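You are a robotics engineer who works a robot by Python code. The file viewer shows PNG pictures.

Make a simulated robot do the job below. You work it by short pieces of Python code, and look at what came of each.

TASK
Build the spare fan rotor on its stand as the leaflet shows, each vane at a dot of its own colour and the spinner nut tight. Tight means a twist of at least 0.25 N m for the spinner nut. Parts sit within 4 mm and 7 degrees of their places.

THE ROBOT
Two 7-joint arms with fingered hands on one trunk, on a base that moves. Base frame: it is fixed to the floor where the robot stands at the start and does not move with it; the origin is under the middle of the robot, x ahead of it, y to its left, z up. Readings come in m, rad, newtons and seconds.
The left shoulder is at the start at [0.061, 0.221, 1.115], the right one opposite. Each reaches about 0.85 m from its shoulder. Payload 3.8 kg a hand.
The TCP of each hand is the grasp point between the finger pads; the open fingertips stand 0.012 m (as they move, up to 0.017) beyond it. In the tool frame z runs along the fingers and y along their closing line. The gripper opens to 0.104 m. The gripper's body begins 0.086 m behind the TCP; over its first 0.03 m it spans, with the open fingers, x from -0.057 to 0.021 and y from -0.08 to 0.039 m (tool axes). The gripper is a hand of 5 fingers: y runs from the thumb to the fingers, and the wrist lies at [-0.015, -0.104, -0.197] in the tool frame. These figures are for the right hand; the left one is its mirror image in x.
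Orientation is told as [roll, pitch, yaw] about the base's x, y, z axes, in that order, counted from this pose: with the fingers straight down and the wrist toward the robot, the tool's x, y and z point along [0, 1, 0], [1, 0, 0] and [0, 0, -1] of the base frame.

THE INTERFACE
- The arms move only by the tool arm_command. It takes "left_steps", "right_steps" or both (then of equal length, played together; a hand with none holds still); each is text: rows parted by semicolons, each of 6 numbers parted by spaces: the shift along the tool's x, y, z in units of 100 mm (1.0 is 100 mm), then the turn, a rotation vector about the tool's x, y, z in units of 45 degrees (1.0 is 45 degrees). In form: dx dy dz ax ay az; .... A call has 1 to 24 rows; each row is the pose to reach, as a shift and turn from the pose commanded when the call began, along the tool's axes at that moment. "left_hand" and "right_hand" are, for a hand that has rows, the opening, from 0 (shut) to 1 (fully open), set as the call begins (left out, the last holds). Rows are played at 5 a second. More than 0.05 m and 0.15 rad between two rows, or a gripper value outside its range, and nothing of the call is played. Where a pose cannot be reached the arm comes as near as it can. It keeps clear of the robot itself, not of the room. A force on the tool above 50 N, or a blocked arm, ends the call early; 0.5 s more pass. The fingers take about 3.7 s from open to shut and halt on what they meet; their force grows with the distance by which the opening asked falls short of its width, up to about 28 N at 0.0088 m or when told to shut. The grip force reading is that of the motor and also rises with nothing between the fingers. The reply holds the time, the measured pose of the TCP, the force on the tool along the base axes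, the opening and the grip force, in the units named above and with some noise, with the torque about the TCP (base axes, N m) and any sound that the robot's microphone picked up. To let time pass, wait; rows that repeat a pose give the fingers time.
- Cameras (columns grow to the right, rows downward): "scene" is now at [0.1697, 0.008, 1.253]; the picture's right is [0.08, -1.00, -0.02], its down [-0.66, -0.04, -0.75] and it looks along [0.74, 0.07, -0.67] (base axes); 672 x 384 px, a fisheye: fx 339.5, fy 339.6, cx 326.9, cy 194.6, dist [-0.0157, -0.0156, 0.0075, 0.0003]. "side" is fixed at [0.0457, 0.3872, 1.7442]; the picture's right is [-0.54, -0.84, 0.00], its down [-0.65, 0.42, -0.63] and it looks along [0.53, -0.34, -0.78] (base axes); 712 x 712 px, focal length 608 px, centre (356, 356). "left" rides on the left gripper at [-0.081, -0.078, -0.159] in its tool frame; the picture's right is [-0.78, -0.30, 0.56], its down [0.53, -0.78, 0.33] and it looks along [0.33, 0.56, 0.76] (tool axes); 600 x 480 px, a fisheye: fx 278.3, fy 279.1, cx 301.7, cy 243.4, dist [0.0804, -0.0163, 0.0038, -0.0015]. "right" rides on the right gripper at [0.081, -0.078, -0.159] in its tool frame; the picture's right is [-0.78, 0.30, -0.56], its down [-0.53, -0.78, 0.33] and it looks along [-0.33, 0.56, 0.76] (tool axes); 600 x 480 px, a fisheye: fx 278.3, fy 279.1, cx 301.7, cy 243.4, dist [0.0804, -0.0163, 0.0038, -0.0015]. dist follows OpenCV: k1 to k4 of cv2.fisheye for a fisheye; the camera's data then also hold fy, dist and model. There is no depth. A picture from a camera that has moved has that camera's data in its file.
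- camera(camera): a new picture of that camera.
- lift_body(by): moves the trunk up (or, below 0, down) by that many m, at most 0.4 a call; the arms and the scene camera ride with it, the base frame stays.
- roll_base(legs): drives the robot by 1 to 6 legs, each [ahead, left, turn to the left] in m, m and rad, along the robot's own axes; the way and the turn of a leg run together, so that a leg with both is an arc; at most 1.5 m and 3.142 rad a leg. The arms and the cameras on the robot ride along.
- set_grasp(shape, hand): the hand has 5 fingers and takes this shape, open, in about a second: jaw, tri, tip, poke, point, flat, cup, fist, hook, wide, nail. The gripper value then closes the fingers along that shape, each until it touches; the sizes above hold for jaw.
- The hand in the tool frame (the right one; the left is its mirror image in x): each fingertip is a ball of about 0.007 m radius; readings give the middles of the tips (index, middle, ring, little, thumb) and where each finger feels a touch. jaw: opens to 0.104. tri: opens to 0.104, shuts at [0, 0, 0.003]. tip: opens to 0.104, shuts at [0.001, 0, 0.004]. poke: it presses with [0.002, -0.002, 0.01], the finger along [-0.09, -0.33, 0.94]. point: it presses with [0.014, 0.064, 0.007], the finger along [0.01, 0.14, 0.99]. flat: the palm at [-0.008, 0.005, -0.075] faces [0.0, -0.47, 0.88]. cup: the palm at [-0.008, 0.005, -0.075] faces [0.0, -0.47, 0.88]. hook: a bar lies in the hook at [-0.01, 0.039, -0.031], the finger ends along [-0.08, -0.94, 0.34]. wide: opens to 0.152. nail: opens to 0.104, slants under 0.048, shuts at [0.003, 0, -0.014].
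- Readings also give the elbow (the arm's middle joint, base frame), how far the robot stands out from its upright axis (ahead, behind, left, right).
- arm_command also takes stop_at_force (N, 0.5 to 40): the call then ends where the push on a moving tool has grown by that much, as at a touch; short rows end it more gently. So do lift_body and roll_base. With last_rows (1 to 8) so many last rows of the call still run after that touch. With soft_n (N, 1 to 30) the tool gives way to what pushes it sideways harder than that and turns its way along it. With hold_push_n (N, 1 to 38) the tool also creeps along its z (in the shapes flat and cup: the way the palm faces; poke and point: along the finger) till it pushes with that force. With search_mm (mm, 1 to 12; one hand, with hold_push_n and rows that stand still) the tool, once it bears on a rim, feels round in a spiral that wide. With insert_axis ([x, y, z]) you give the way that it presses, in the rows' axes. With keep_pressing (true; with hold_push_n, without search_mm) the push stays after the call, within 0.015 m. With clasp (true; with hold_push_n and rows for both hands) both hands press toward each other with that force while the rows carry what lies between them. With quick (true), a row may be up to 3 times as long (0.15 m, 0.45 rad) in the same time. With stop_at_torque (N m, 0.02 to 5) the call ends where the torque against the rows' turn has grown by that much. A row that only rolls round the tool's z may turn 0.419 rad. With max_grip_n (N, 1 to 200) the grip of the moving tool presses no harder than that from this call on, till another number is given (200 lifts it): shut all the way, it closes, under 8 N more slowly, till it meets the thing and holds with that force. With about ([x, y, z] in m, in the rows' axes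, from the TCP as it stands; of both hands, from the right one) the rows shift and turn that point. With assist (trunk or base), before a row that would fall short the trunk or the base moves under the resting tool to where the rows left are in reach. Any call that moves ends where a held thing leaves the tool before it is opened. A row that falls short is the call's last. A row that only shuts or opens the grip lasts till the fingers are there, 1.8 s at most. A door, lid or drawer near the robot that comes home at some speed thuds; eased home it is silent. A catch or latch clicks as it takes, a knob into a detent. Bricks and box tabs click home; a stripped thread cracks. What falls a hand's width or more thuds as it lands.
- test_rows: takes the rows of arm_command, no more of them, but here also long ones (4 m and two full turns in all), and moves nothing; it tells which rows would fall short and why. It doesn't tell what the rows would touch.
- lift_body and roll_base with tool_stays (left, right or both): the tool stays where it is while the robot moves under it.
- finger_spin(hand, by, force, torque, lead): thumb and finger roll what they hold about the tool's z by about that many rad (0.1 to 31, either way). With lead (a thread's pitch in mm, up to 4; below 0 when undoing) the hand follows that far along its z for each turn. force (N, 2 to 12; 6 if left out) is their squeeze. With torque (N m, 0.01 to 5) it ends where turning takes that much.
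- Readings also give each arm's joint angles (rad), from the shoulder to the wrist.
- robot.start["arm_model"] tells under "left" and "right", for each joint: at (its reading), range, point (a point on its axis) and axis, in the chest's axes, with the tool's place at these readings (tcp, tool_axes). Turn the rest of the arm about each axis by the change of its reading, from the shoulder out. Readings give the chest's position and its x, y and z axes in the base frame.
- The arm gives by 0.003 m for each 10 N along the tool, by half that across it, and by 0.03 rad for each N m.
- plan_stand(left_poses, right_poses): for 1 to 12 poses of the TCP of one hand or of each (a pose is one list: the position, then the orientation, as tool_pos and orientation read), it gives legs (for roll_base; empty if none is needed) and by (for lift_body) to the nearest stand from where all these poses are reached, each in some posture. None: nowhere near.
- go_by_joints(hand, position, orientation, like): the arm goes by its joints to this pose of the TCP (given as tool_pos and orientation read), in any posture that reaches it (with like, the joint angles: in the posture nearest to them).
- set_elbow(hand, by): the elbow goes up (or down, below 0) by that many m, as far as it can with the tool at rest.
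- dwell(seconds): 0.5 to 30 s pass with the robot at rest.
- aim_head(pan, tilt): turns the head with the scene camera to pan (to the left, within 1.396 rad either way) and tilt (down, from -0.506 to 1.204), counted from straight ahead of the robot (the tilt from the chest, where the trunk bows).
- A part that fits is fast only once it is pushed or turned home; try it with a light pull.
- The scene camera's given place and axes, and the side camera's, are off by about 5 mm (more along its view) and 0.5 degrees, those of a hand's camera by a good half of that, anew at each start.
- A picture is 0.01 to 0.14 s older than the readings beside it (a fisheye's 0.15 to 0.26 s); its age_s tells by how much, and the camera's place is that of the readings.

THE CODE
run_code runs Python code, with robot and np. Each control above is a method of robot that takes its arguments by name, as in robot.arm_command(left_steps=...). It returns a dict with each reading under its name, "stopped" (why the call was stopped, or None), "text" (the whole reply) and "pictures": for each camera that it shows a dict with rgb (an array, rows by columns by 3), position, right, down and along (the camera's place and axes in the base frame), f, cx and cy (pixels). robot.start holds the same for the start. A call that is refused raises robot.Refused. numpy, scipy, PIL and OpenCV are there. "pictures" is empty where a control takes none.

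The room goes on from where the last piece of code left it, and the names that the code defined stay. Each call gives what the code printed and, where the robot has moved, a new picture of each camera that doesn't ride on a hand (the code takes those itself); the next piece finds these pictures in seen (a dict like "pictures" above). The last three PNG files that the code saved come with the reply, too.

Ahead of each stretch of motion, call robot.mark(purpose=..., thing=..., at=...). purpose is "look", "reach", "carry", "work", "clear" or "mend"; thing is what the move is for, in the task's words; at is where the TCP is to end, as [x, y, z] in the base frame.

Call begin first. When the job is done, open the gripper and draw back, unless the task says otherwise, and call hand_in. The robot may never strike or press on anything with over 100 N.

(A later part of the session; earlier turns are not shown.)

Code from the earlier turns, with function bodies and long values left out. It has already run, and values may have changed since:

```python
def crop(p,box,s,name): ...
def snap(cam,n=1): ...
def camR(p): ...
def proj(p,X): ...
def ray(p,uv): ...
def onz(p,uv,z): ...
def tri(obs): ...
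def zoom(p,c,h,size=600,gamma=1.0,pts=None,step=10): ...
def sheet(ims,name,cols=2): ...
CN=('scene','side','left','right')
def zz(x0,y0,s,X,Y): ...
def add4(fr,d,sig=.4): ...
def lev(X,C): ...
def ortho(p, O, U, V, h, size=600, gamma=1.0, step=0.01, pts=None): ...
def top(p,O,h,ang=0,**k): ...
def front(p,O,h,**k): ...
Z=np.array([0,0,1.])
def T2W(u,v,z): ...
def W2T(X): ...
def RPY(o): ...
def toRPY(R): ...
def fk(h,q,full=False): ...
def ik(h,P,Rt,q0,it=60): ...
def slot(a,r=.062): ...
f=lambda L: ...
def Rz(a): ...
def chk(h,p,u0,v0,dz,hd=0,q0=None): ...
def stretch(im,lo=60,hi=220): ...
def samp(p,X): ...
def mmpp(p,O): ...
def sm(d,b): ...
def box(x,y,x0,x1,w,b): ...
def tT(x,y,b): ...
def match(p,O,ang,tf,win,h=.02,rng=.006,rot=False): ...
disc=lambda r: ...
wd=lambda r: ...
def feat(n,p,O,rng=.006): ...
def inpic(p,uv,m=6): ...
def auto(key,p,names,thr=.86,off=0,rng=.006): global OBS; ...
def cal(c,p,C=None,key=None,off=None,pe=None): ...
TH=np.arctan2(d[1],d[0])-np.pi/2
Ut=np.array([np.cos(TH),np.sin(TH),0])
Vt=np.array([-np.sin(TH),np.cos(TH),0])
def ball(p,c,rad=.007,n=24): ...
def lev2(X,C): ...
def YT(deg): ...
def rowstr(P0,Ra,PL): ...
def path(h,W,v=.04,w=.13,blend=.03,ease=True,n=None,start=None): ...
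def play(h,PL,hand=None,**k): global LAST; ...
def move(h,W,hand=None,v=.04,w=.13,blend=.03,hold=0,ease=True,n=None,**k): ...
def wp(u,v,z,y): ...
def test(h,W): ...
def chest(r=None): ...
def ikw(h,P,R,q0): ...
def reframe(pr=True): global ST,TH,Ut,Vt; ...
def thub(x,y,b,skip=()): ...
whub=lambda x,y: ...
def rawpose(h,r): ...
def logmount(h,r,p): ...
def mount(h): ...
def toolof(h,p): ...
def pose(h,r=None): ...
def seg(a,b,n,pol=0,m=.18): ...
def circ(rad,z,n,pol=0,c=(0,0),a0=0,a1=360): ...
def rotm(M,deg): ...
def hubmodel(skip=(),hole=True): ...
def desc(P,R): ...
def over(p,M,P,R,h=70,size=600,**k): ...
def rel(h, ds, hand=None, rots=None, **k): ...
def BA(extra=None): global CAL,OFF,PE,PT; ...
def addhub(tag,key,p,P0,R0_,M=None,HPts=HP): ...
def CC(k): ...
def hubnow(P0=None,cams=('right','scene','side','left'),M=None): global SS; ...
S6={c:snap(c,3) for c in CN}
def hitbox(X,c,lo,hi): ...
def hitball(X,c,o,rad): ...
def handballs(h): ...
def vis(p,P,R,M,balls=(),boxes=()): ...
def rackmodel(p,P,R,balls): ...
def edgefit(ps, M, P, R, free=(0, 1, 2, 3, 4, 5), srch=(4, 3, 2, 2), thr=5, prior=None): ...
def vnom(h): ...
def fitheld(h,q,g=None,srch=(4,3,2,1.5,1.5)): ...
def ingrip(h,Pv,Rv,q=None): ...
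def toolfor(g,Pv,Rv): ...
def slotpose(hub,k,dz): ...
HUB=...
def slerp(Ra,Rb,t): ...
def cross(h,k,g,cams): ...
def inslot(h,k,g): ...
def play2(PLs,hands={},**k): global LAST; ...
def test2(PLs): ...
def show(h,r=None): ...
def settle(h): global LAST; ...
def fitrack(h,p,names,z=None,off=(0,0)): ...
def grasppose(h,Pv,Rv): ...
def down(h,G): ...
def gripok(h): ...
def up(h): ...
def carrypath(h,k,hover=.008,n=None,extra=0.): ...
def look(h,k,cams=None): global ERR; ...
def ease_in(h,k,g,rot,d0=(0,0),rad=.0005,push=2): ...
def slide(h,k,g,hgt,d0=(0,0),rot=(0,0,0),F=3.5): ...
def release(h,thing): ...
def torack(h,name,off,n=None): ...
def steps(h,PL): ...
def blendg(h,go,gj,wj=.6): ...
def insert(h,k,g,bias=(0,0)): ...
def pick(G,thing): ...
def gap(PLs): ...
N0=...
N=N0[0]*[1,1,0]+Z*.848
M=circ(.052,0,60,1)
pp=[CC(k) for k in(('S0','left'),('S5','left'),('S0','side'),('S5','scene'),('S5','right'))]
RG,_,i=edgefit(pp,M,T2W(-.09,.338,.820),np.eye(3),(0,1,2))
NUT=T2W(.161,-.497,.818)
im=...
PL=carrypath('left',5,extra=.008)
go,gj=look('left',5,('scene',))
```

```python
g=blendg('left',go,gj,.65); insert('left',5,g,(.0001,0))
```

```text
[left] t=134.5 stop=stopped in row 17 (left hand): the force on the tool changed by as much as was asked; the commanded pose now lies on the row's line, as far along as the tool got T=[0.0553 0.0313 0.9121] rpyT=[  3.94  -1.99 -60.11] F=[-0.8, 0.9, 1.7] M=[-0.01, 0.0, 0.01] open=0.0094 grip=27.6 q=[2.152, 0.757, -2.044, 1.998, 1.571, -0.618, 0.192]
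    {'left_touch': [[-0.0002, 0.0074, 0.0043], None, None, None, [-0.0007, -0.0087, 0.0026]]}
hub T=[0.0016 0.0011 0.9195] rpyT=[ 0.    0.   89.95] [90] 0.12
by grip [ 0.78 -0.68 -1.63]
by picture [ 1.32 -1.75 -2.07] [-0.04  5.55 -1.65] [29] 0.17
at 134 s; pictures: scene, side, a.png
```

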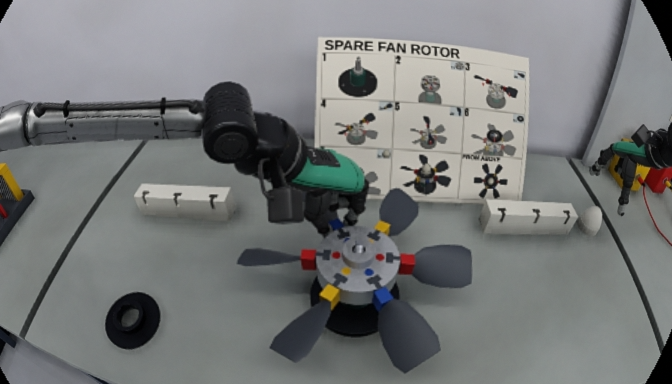

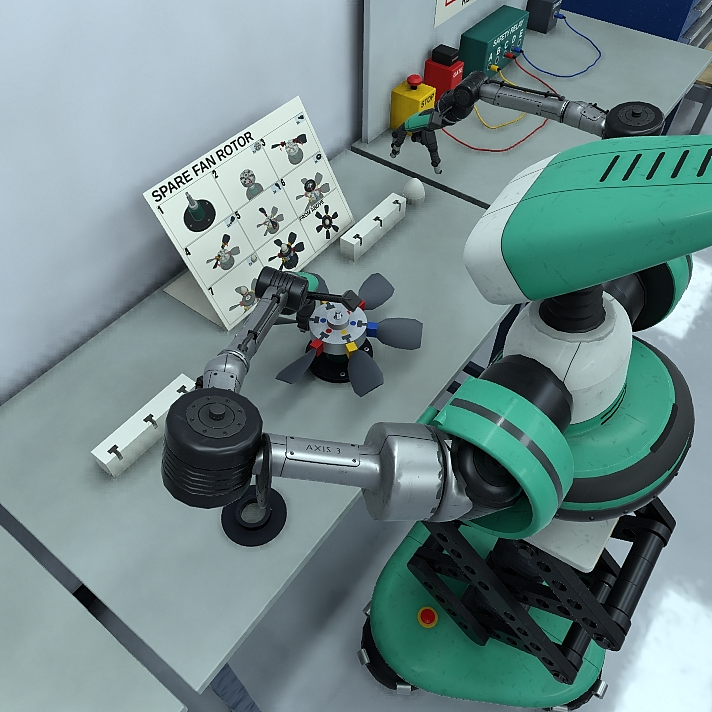

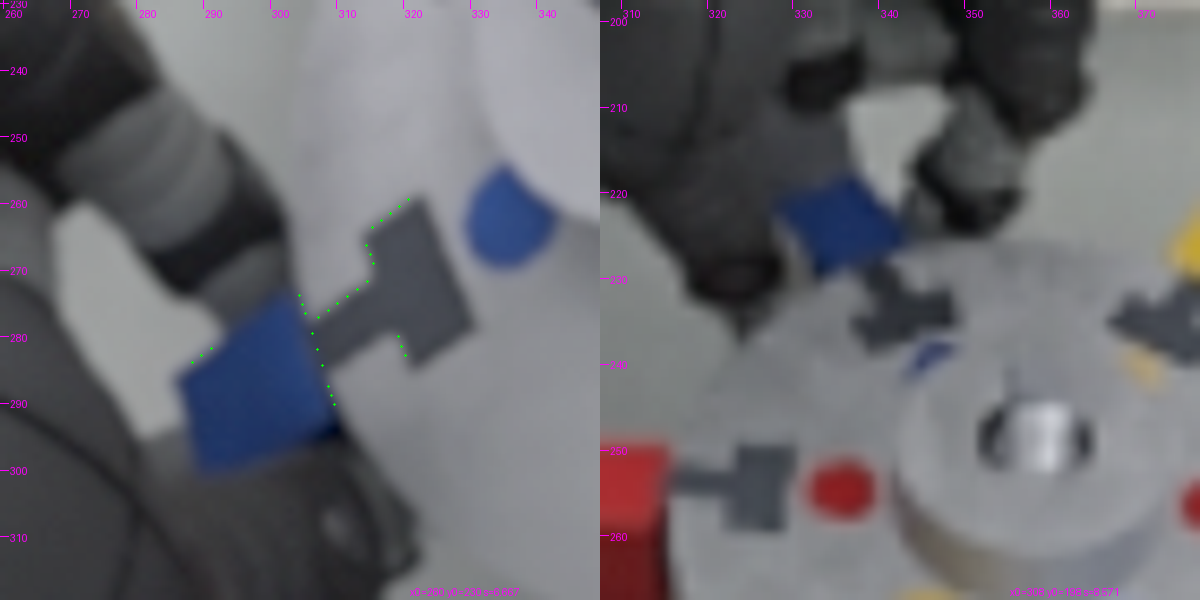

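```python
FILLED=[]
if release('left','second blue vane'):
    P_,R_=pose('left'); Rg=YT(-60); H=RG*[1,1,0]+Z*.875
    PL=path('left',[(P_+Z*.055,R_),(H+Z*.085-Vt*.08+Ut*.04,Rg),(H+Z*.03,Rg),(H,Rg)],v=.035,blend=.022); print(steps('left',PL))
    if test2({'left':PL+[(H-Z*.042,Rg),(H+Z*.08,Rg),wp(0,0,.97,-45),wp(0,0,.93,-45)]}):
        robot.mark(purpose='reach',thing='ring',at=list(H-Z*.04))
        play('left',PL,hand=1); LAST=robot.set_grasp(shape='tri',hand='left'); show('left'); print(LAST['left_fingertips'])
        p=cal('left',snap('left',6)); ps=cal('scene',snap('scene',4))
        sheet([top(p,RG*[1,1,0]+Z*.823,.06,gamma=.45),top(p,RG*[1,1,0]+Z*.834,.04,gamma=.45),top(ps,T2W(0,0,.919),.09,np.degrees(TH),step=.02),zoom(p,(300,290),150,gamma=.6,step=50)],'a.png')
        print(W2T(p['position']))
```

```text
[left] t=136.0 stop=None T=[0.0546 0.0312 0.9108] rpyT=[  3.83  -2.06 -60.12] F=[0.1, 0.3, 0.6] M=[-0.01, -0.02, 0.01] open=0.0353 grip=0.1 q=[2.152, 0.757, -2.046, 1.998, 1.567, -0.616, 0.192]
    {'left_mean force': [-0.31, -0.27, 0.6]}
(np.float64(0.03293485088986007), 0.009939903605857546, 15)
19 ['every row is in reach']
[left] t=139.5 stop=None T=[-0.0917  0.3392  0.875 ] rpyT=[  0.27  -0.18 -60.23] F=[-0.1, 1.0, 0.2] M=[0.0, 0.0, 0.02] open=0.1041 grip=0.0 q=[2.246, 2.005, -2.101, 2.232, 1.84, -1.183, -0.859]
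[left] t=140.4 stop=None T=[-0.0916  0.3391  0.8753] rpyT=[  0.28  -0.14 -60.24] F=[0.5, 0.6, -0.2] M=[0.04, 0.02, 0.02] open=0.1027 grip=0.1 q=[2.246, 2.005, -2.1, 2.234, 1.84, -1.185, -0.857]
[[-0.0089, 0.0586, 0.003], [0.0093, 0.0544, 0.0048], [0.0247, -0.0065, -0.0564], [0.0363, -0.0083, -0.0619], [-0.0004, -0.0586, 0.0023]]
[-0.2034  0.3706  1.0359]
at 140 s; pictures: scene, side, a.png
```

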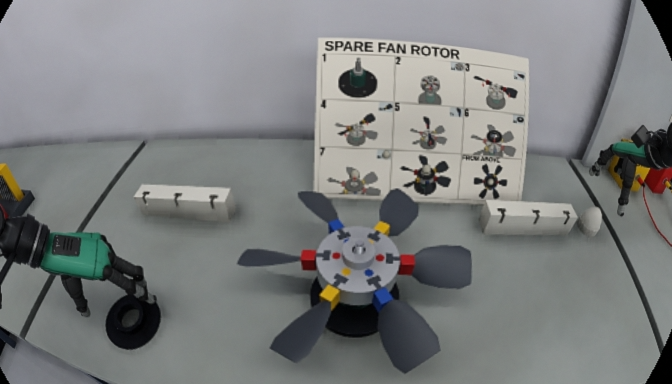

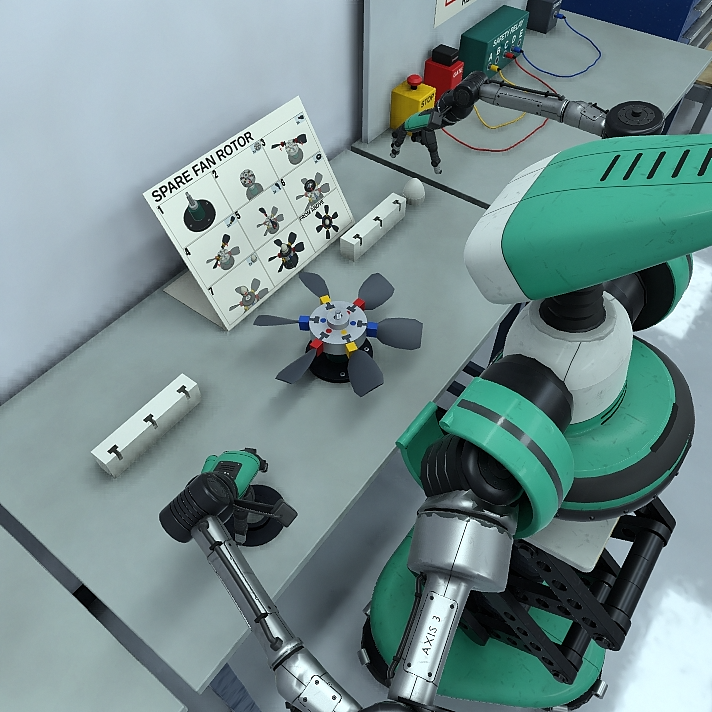

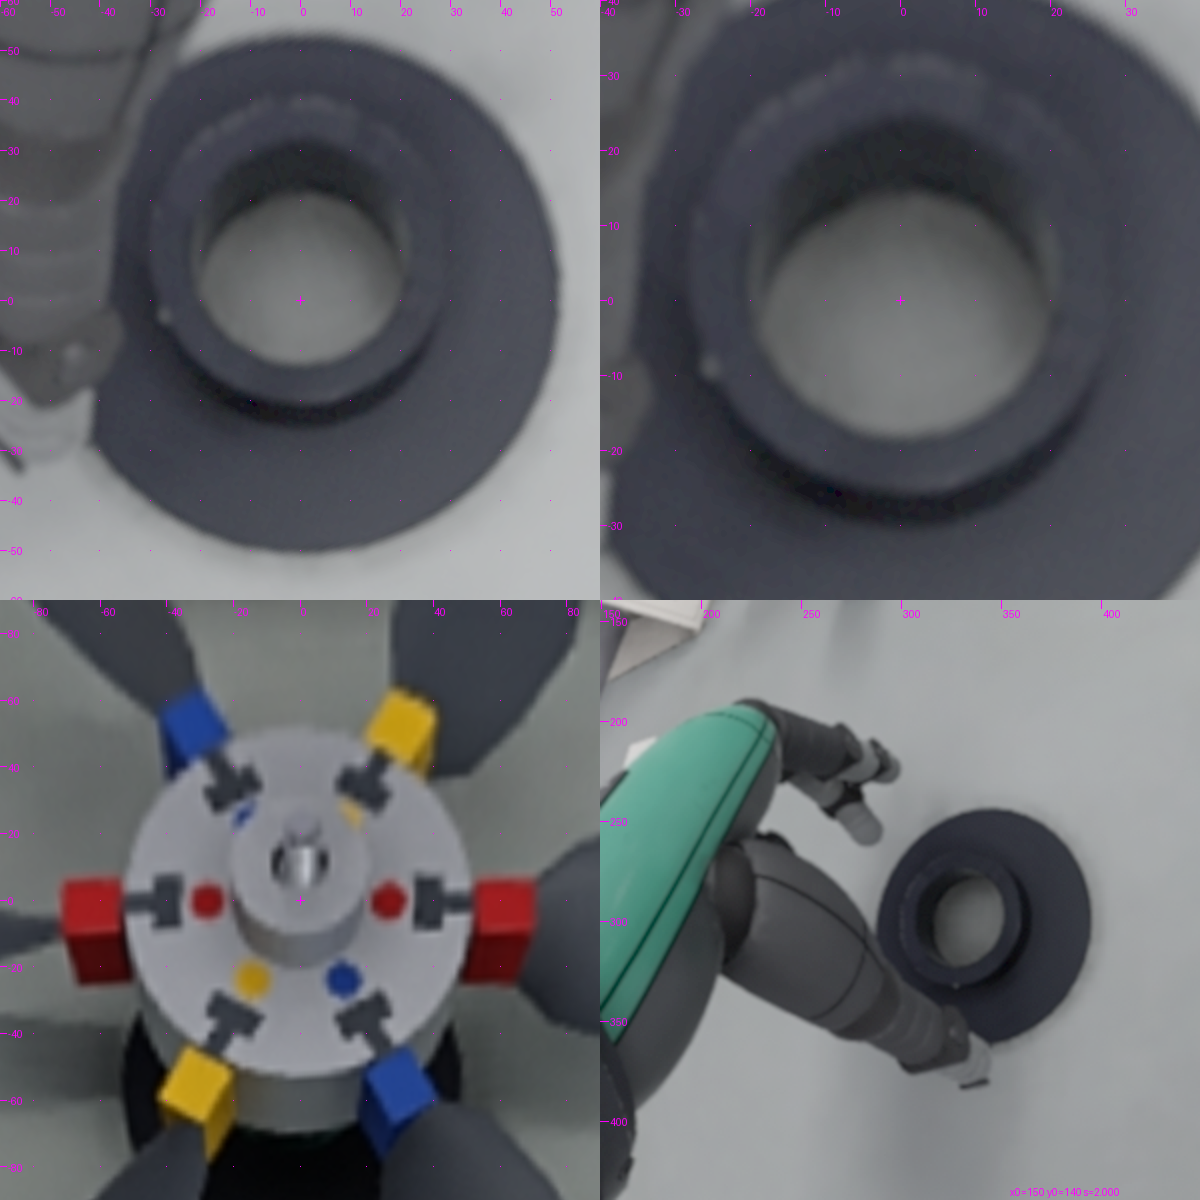

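```python
def ringmodel(p,P,R,balls):
    # origin: middle of the underside
    c=(p['position']-P)@R; a=np.degrees(np.arctan2(c[1],c[0]))
    M=np.r_[circ(.051,.004,50,1,a0=a+75,a1=a+288),circ(.051,0,24,1,a0=a-50,a1=a+54),circ(.0207,.014,20,-1,a0=a-65,a1=a+70),circ(.0207,0,16,-1,a0=a+125,a1=a+240),circ(.0207,.014,16,1,a0=a+135,a1=a+230),circ(.028,.014,12,-1,a0=a-40,a1=a+45)]
    return vis(p,P,R,M,balls)
P0=RG*[1,1,0]+[.002,0,.8195]; M=ringmodel(p,P0,np.eye(3),handballs('left'))
Pr,_,i=edgefit([p],M,P0,np.eye(3),(0,1,2),thr=1.5); print(W2T(Pr),i)
Pr,_,i=edgefit([p],M,P0+Z*.0005,np.eye(3),(0,1),thr=1.5); print(W2T(Pr),i)
G=Pr*[1,1,0]-Rg@[0,.0006,0]; P_,R_=pose('left')
play('left',[(G+Z*z,Rg) for z in(.871,.866,.861,.856,.851,.846,.842,.8395,.838,.8365,.835,.834)],hand=.66,stop_at_force=2); print(LAST['left_fingertips'])
p=cal('left',snap('left',4)); M=ringmodel(p,Pr,np.eye(3),handballs('left')); P2,_,i=edgefit([p],M,Pr,np.eye(3),(0,1,2),thr=1.5); print(W2T(P2),i)
sheet([over(p,M,P2,np.eye(3),90,gamma=.5)],'a.png',1)
```

```text
[-0.0916  0.3384  0.8225] {'n': [121], 'med': 0.33, 'sd': array([0.1 , 0.1 , 0.25])}
[-0.0899  0.3373  0.82  ] {'n': [121], 'med': 0.56, 'sd': array([0.11, 0.1 ])}
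[left] t=143.4 stop=stopped in row 12 (left hand): the force on the tool changed by as much as was asked; the commanded pose now lies on the row's line, as far along as the tool got T=[-0.0907  0.3379  0.8365] rpyT=[ -0.14   0.02 -59.71] F=[-0.6, 0.3, 2.7] M=[-0.04, -0.1, 0.04] open=0.0689 grip=0.0 q=[2.192, 1.976, -2.185, 2.203, 1.808, -1.066, -0.899]
    {'left_touch': [None, [0.0128, 0.0404, 0.0114], None, None, None]}
[[-0.0091, 0.041, 0.0044], [0.0088, 0.041, 0.0044], [0.024, -0.0063, -0.0546], [0.0369, -0.0087, -0.0609], [0.0002, -0.0423, 0.0032]]
[-0.0926  0.3395  0.8235] {'n': [105], 'med': 0.88, 'sd': array([0.17, 0.11, 0.33])}
at 143 s; pictures: scene, side, a.png
```

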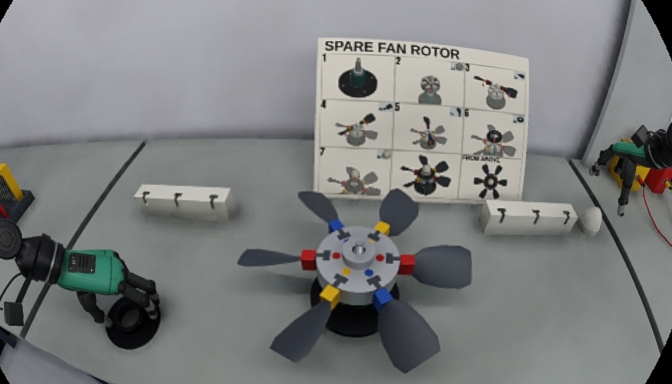

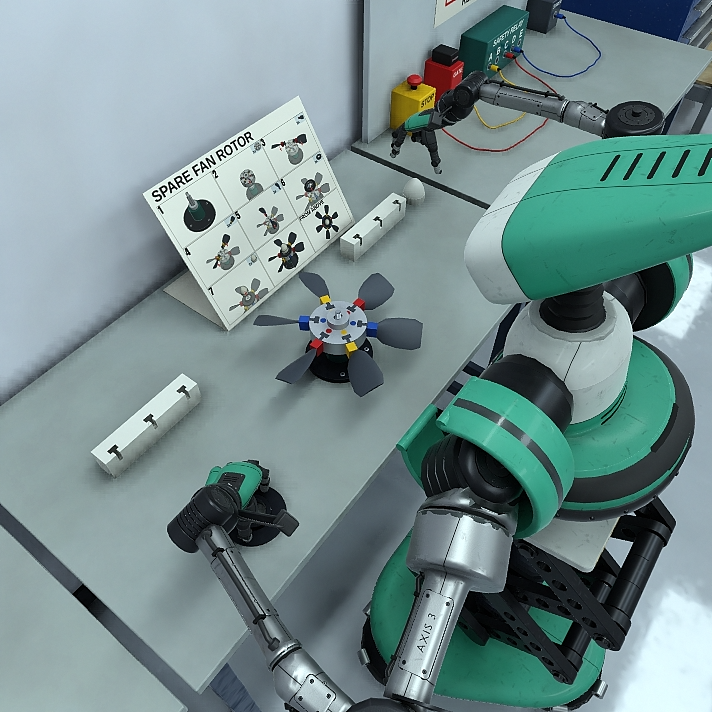

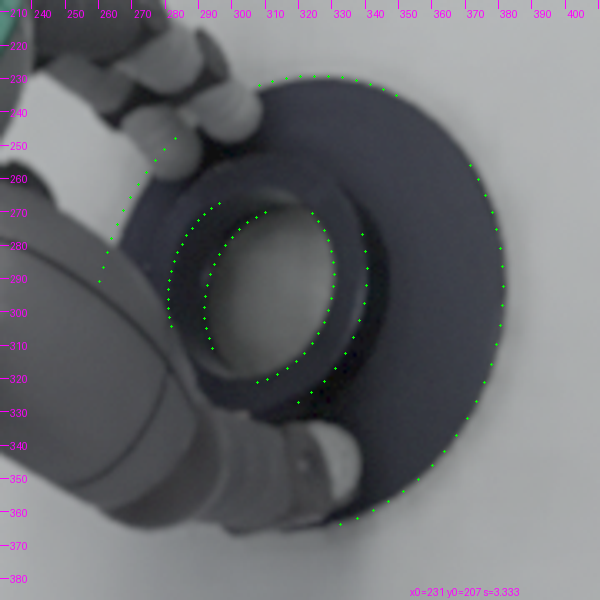

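```python
rel('left',[[0,0,0]],hand=0,max_grip_n=18); print(LAST['left_fingertips'])
RD=dict(rf=.051,hf=.004,rb=.0207,H=.014,rc=.028)
def ringmodel(p,P,R,balls,D=None):
    D=D or RD; c=(p['position']-P)@R; a=np.degrees(np.arctan2(c[1],c[0]))
    M=np.r_[circ(D['rf'],D['hf'],50,1,a0=a+75,a1=a+288),circ(D['rf'],0,24,1,a0=a-50,a1=a+54),circ(D['rb'],D['H'],20,-1,a0=a-60,a1=a+65),circ(D['rb'],0,16,-1,a0=a+125,a1=a+240),circ(D['rb'],D['H'],16,1,a0=a+135,a1=a+230),circ(D['rc'],D['H'],12,-1,a0=a-40,a1=a+45)]
    return vis(p,P,R,M,balls)
pp=[CC(k) for k in(('S0','side'),('S5','scene'),('S5','right'),('S4','right'),('S0','scene'))]
p=cal('left',snap('left',6)); Bl=handballs('left'); res=[]
for rf in(.050,.0505,.051):
  for H in(.014,.015,.016,.017):
    for rb in(.0203,.0208):
        D=dict(RD,rf=rf,H=H,rb=rb); e=0
        for a in pp:
            P0=RG*[1,1,0]+Z*.8188; e+=edgefit([a],ringmodel(a,P0,np.eye(3),[],D),P0,np.eye(3),(0,1),srch=(2,2),thr=1.5)[2]['med']/5
        P2,_,i=edgefit([p],ringmodel(p,Pr,np.eye(3),Bl,D),Pr,np.eye(3),(0,1,2),thr=1.5); res.append((round(e+i['med']/2,3),round(e,3),i['med'],rf,H,rb,W2T(P2)))
for x in sorted(res,key=lambda x:x[0])[:5]: print(x)
x=min(res,key=lambda x:x[0]); RD.update(rf=x[3],H=x[4],rb=x[5]); P2=T2W(*x[6])
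sheet([over(p,ringmodel(p,P2,np.eye(3),Bl),P2,np.eye(3),90,gamma=.5)],'a.png',1)
```

```text
[left] t=145.2 stop=None T=[-0.0908  0.3382  0.8359] rpyT=[ -0.36   0.11 -59.72] F=[-0.2, 0.6, 0.3] M=[0.04, 0.04, 0.05] open=0.0464 grip=17.4 q=[2.192, 1.976, -2.183, 2.201, 1.81, -1.07, -0.901]
    {'left_mean force': [0.12, -0.03, 1.36], 'left_touch': [[-0.0077, 0.0268, 0.0037], [0.0081, 0.0251, 0.0035], None, None, [-0.0004, -0.0289, 0.0035]]}
[[-0.0099, 0.0302, 0.0041], [0.0094, 0.0296, 0.0042], [0.0251, -0.0077, -0.0604], [0.0357, -0.0074, -0.067], [0.0002, -0.0333, 0.0032]]
(0.293, 0.228, 0.13, 0.051, 0.017, 0.0208, array([-0.0927,  0.3385,  0.8207]))
(0.294, 0.184, 0.22, 0.051, 0.016, 0.0203, array([-0.0929,  0.3386,  0.8214]))
(0.341, 0.196, 0.29, 0.051, 0.016, 0.0208, array([-0.0928,  0.3387,  0.8215]))
(0.358, 0.278, 0.16, 0.051, 0.017, 0.0203, array([-0.0928,  0.3385,  0.8208]))
(0.411, 0.226, 0.37, 0.051, 0.015, 0.0203, array([-0.0931,  0.3388,  0.8227]))
at 145 s; pictures: scene, side, a.png
```

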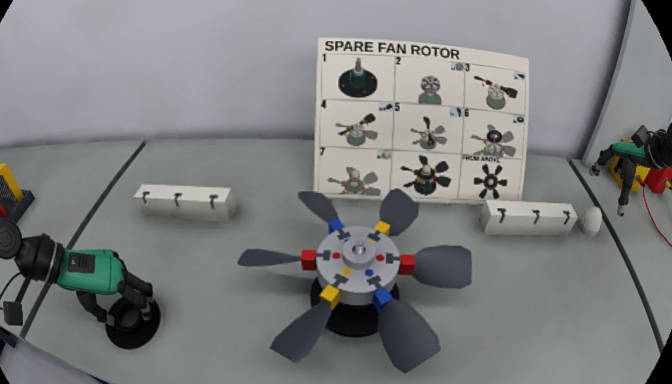

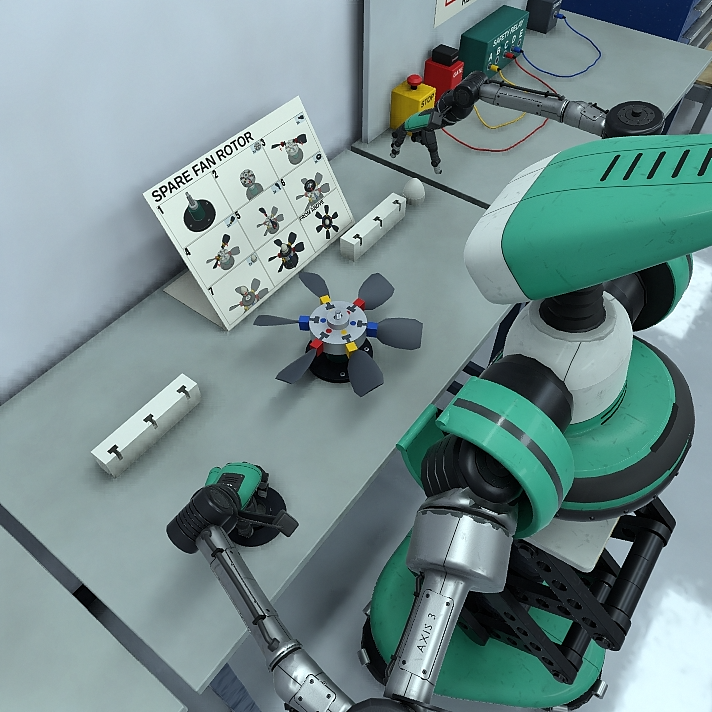

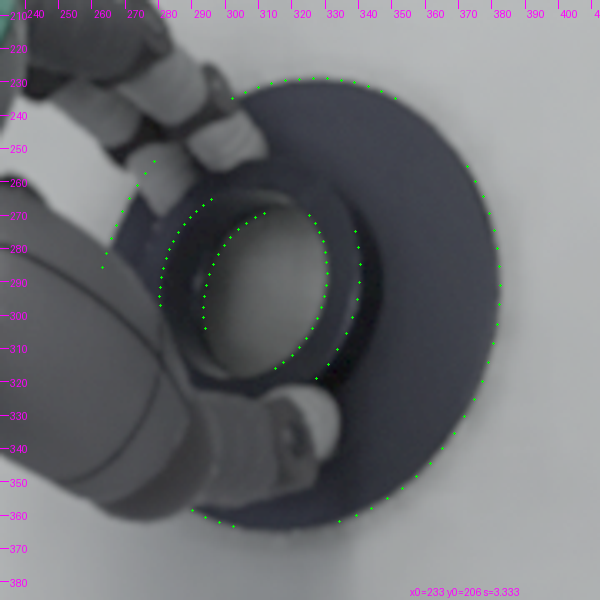

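```python
RD.update(H=.0166,rb=.0206)
gr=ingrip('left',P2,np.eye(3)); P_,R_=pose('left'); Rr=Rz(np.radians(5))
HUB['left']=(T2W(.0015,.0008,.9195),Rz(TH+np.radians(89.9)))
Hp,Hr=toolfor(gr,HUB['left'][0]+Z*.022,Rr)
robot.mark(purpose='carry',thing='ring',at=list(Hp-Z*.022))
PL=path('left',[(P_+Z*.05,R_),(P_+Z*.135-Vt*.08+Ut*.02,R_),(Hp+Z*.035+Vt*.005,Hr),(Hp,Hr)],v=.03,blend=.022); print(steps('left',PL))
print([np.round(W2T(a[0]),3) for a in PL])
play('left',PL); settle('left')
COL=np.vstack([seg([*a,-.001],[*b,-.001],7) for a,b in(((.053,-.008),(.071,-.008)),((.071,-.008),(.071,.008)),((.071,.008),(.053,.008)))])
ROT=np.vstack([hubmodel(hole=False)]+[rotm(COL,60*k) for k in range(6)])
def notunder(p,M,P,R,Pr,rad=.053):
    X=P+M[:,:3]@R.T; d=p['position']-X; Y=X+d*((Pr[2]+.002-X[:,2])/d[:,2])[:,None]; return M[np.linalg.norm((Y-Pr)[:,:2],axis=1)>rad]
def ringlook():
    global gr
    P_,R_=pose('left'); Pr=P_+R_@gr[0];Rr=R_@gr[1]; Bl=handballs('left'); ims=[]; out={}
    for c in('left','scene','side'):
        p=cal(c,snap(c,5)); M=ringmodel(p,Pr,Rr,Bl); Mh=notunder(p,vis(p,*HUB['left'],ROT,Bl),*HUB['left'],Pr)
        if c=='left':
            P2,R2,i=edgefit([p],M,Pr,Rr,(0,1,2,3,4),thr=1.5,prior=np.array([.003,.003,.0005,.02,.02,1])); Pr,Rr=P2,R2; print('ring',desc(P2,R2))
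            Ph,Rh,j=edgefit([p],Mh,*HUB['left'],(0,1,2,5),thr=3,prior=np.array([.01,.01,.0005,1,1,.02])); HUB['left']=(Ph,Rh); print('hub',desc(Ph,Rh),j)
        else:
            P2,R2,i=edgefit([p],M,Pr,Rr,(0,1),srch=(3,2,2),thr=1.5); Ph,Rh,j=edgefit([p],Mh,*HUB['left'],(0,1),srch=(3,2,2))
        out[c]=W2T(P2)-W2T(Ph); print(c,np.round(out[c]*1e3,2),i['n'],i['med'],j['n'],j['med'],'view',np.round((W2T(Ph)-W2T(p['position']))[:2]/(p['position'][2]-Ph[2]),2))
        uv=proj(p,np.r_[P2+M[:,:3]@R2.T,Ph+Mh[:,:3]@Rh.T]); ims.append(zoom(p,uv.mean(0),120 if c=='left' else 70,gamma=.7,pts=uv,step=50))
    sheet(ims,'a.png'); return out,Pr,Rr
out,Pr,Rr=ringlook()
```

```text
(np.float64(0.02852562975803428), 0.009427933571368919, 18)
[array([-0.091,  0.338,  0.85 ]), array([-0.091,  0.337,  0.875]), array([-0.088,  0.326,  0.899]), array([-0.083,  0.306,  0.92 ]), array([-0.078,  0.287,  0.94 ]), array([-0.073,  0.268,  0.96 ]), array([-0.067,  0.244,  0.972]), array([-0.059,  0.217,  0.974]), array([-0.051,  0.19 ,  0.977]), array([-0.043,  0.163,  0.979]), array([-0.035,  0.136,  0.981]), array([-0.027,  0.108,  0.983]), array([-0.019,  0.081,  0.986]), array([-0.011,  0.054,  0.988]), array([-0.003,  0.026,  0.99 ]), array([0.003, 0.007, 0.982]), array([0.003, 0.002, 0.965]), array([0.003, 0.001, 0.957])]
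[left] t=149.2 stop=None T=[0.0049 0.0023 0.9568] rpyT=[ -0.19   0.   -54.82] F=[0.0, 0.2, -1.1] M=[-0.02, -0.01, -0.01] open=0.0455 grip=18.0 q=[2.225, 0.731, -1.943, 2.119, 1.571, -0.761, 0.48]
    {'left_touch': [[-0.0077, 0.0254, 0.0041], [0.0084, 0.0255, 0.0037], None, None, [0.0009, -0.028, 0.0027]]}
[left] t=149.7 stop=None T=[0.005  0.0024 0.9569] rpyT=[ -0.16  -0.04 -54.83] F=[0.3, 0.5, -1.7] M=[-0.02, 0.01, 0.02] open=0.0455 grip=18.3 q=[2.225, 0.731, -1.943, 2.119, 1.571, -0.761, 0.48]
    {'left_mean force': [-0.38, -0.38, -1.27], 'left_touch': [[-0.007, 0.0247, 0.0042], [0.0078, 0.0251, 0.0042], None, None, [0.0009, -0.028, 0.0031]]}
ring T=[0.0031 0.0025 0.9415] rpyT=[  0.16  -0.04 -14.78]
hub T=[0.0013 0.0026 0.9202] rpyT=[ 0.    0.   89.89] {'n': [103], 'med': 0.15, 'sd': array([0.09, 0.07, 0.19, 1.01])}
left [ 1.84 -0.07 21.3 ] [102] 0.19 [103] 0.15 view [ 0.55 -0.11]
scene [ 1.44 -0.01 21.3 ] [115] 0.28 [120] 0.16 view [ 0.78 -0.03]
side [ 1.95  0.13 21.3 ] [76] 0.22 [151] 0.16 view [ 0.57 -0.69]
at 150 s; pictures: scene, side, a.png
```

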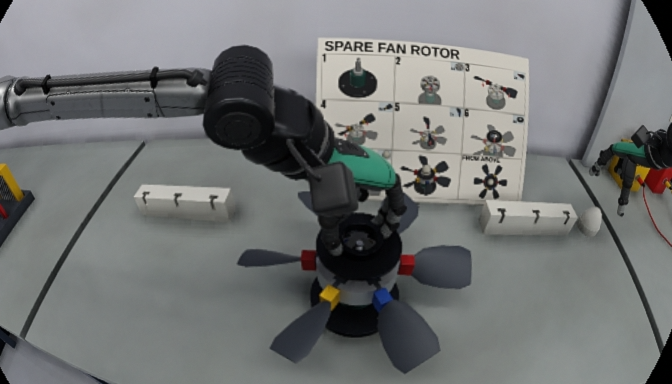

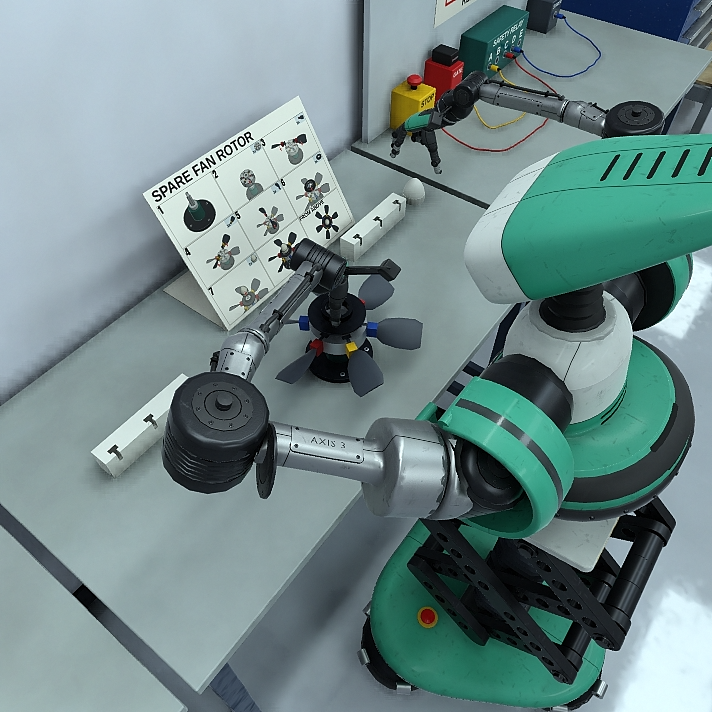

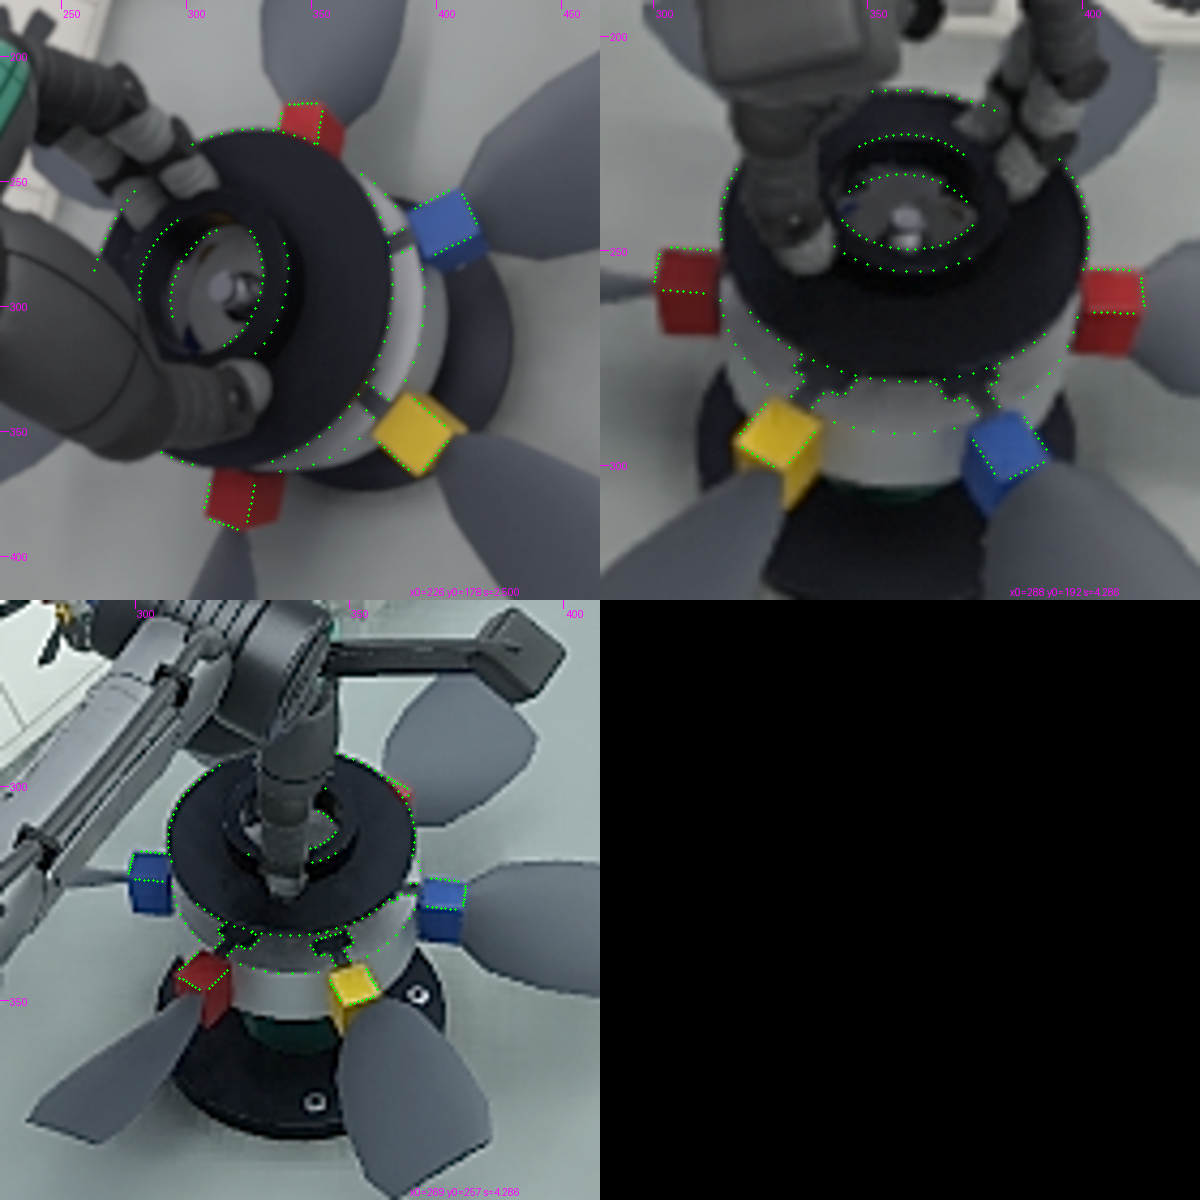

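```python
d=-.0017*Ut
zs=[.002,.004,.0055,.0067,.0078,.009,.0105,.013,.016,.0185,.0205,.022,.0232,.0244,.0256]
rel('left',[d*(.75 if i==0 else 1)-Z*z for i,z in enumerate(zs)],stop_at_force=6)
out,Pr,Rr=ringlook()
```

```text
[left] t=153.1 stop=stopped in row 14 (left hand): the force on the tool changed by as much as was asked; the commanded pose now lies on the row's line, as far along as the tool got T=[0.0028 0.0012 0.9365] rpyT=[ -0.22   0.07 -54.84] F=[-0.4, 0.8, -0.1] M=[0.0, 0.01, 0.04] open=0.0454 grip=18.2 q=[2.204, 0.723, -1.979, 2.131, 1.503, -0.724, 0.52]
    {'left_touch': [[-0.0072, 0.0256, 0.0044], [0.0081, 0.0249, 0.0035], None, None, [0.001, -0.0293, 0.0031]]}
ring T=[0.0009 0.0014 0.9212] rpyT=[ -0.01   0.25 -14.79]
hub T=[0.0009 0.0015 0.92  ] rpyT=[ 0.    0.   89.95] {'n': [98], 'med': 0.2, 'sd': array([0.09, 0.06, 0.18, 0.88])}
left [-0.05 -0.09  1.18] [95] 0.23 [98] 0.2 view [ 0.62 -0.12]
scene [-0.25 -0.09  1.18] [105] 0.27 [92] 0.11 view [ 0.78 -0.03]
side [-0.09  0.54  1.18] [74] 0.3 [124] 0.17 view [ 0.57 -0.69]
at 153 s; pictures: scene, side, a.png
```

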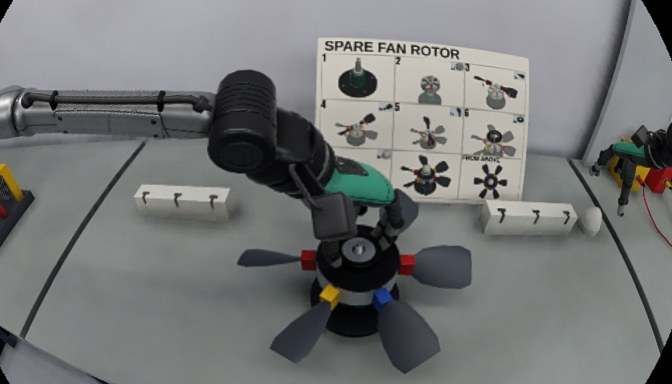

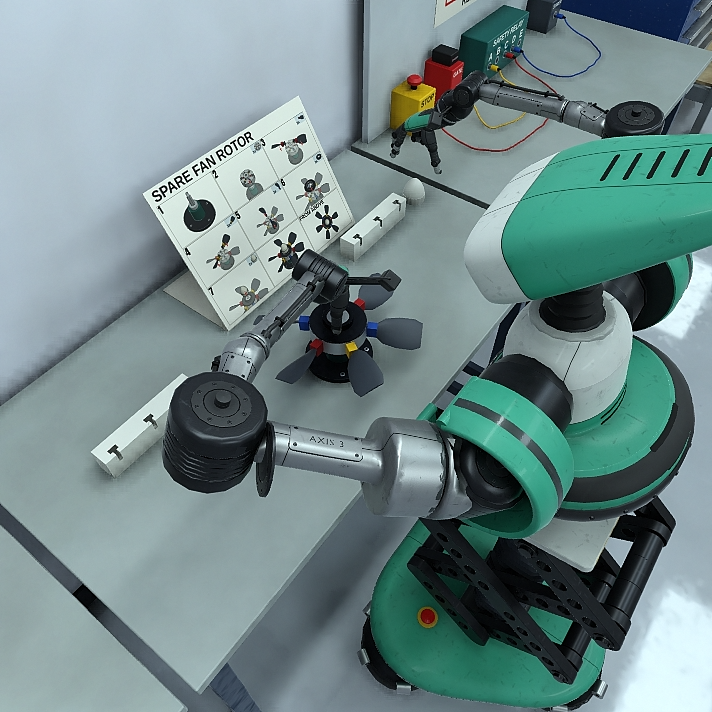

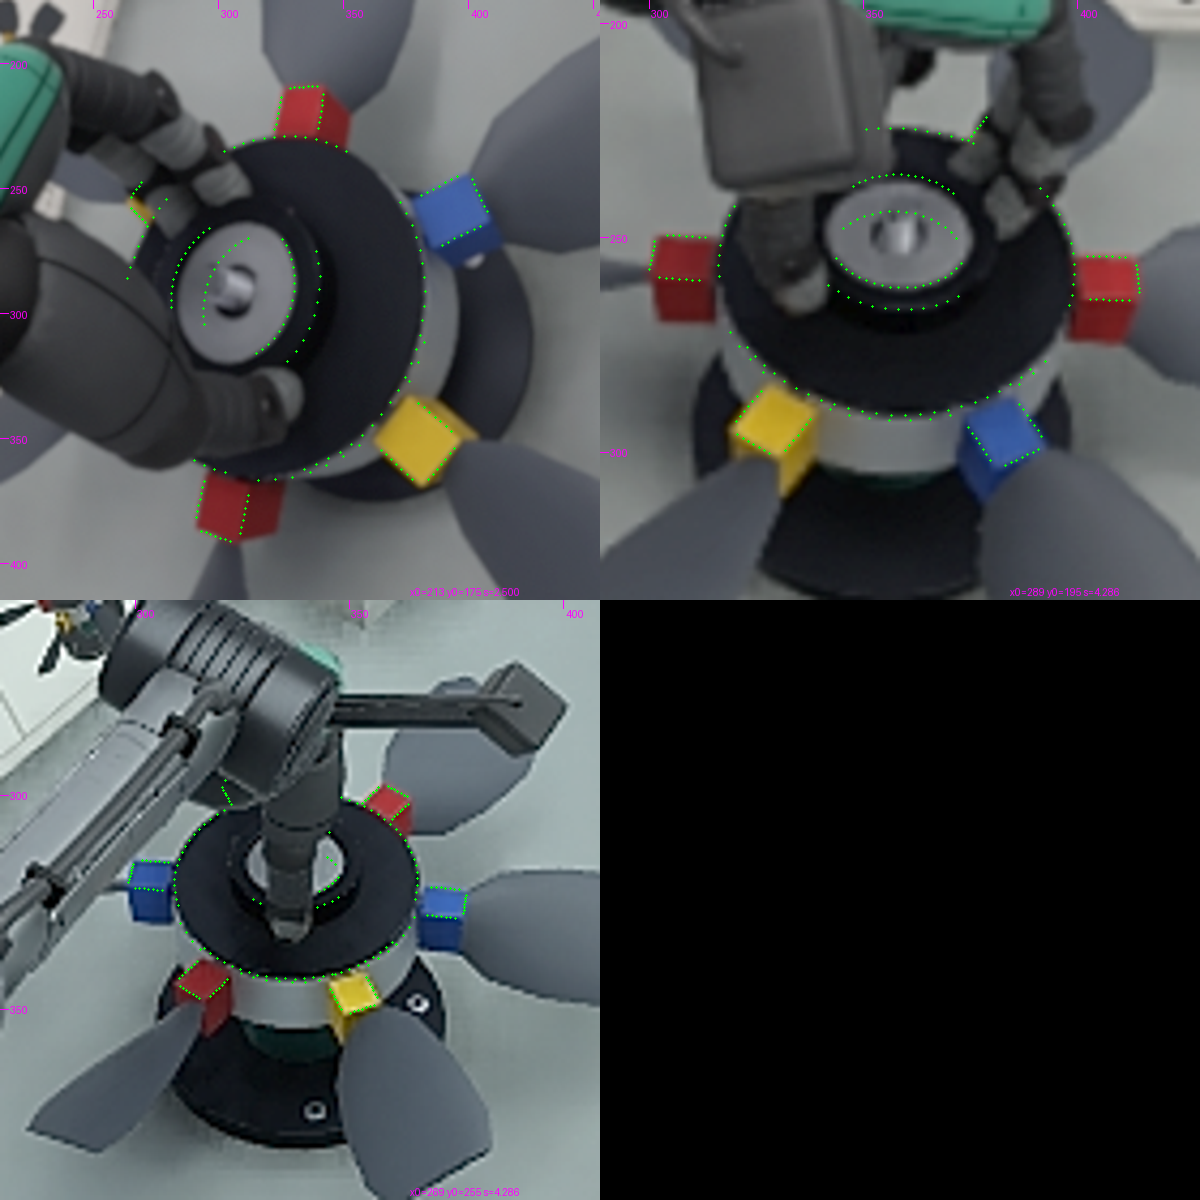

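```python
P_,R_=pose('left')
robot.mark(purpose='work',thing='ring',at=list(P_-Z*.001))
rel('left',[[0,0,0]]*4,hold_push_n=9)
out,Pr,Rr=ringlook()
robot.mark(purpose='clear',thing='ring',at=list(T2W(.02,.27,1.0)))
P_,R_=pose('left')
PL=[(P_+Z*z,R_) for z in(.0015,.0025,.003,.0035)]+path('left',[(P_+Z*.05,R_),(T2W(.02,.27,1.0),R_)],v=.035,blend=.02,start=(P_+Z*.0035,R_))
play('left',PL,hand=1)
S7={c:snap(c,5) for c in CN}; C7={c:cal(c,S7[c]) for c in CN}
sheet([top(C7['right'],NUT+Z*.024,.04,np.degrees(TH)),front(C7['scene'],NUT+Z*.03,.05),front(C7['left'],T2W(0,0,.92),.08,gamma=.7),zoom(C7['scene'],(358,262),60,gamma=.7)],'b.png')
print(W2T(C7['right']['position']))
```

```text
[left] t=154.1 stop=None T=[0.0028 0.0014 0.9351] rpyT=[ -0.12  -0.08 -54.84] F=[1.0, 1.2, 8.7] M=[0.05, 0.12, 0.01] open=0.0454 grip=17.7 q=[2.199, 0.723, -1.979, 2.131, 1.496, -0.724, 0.522]
    {'left_mean force': [0.4, 0.78, 6.44], 'left_touch': [[-0.0087, 0.0262, 0.0045], [0.0083, 0.0251, 0.0048], None, None, [-0.0009, -0.0295, 0.0048]]}
ring T=[0.0007 0.0015 0.92  ] rpyT=[  0.1    0.26 -14.79]
hub T=[0.0014 0.0013 0.9184] rpyT=[ 0.    0.   89.85] {'n': [95], 'med': 0.17, 'sd': array([0.09, 0.06, 0.16, 0.86])}
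left [-0.64  0.18  1.52] [92] 0.27 [95] 0.17 view [ 0.63 -0.12]
scene [-0.96  0.18  1.52] [100] 0.26 [91] 0.13 view [ 0.78 -0.03]
side [-0.64  1.12  1.52] [75] 0.26 [123] 0.18 view [ 0.57 -0.69]
[left] t=157.4 stop=None T=[0.0195 0.2715 0.9953] rpyT=[ -0.22  -0.11 -54.83] F=[-0.5, -0.1, 0.3] M=[-0.03, 0.02, 0.0] open=0.0982 grip=0.1 q=[2.213, 1.464, -1.831, 2.014, 1.97, -1.14, -0.442]
[ 0.0854 -0.4155  1.0844]
at 157 s; pictures: scene, side, a.png, b.png
```

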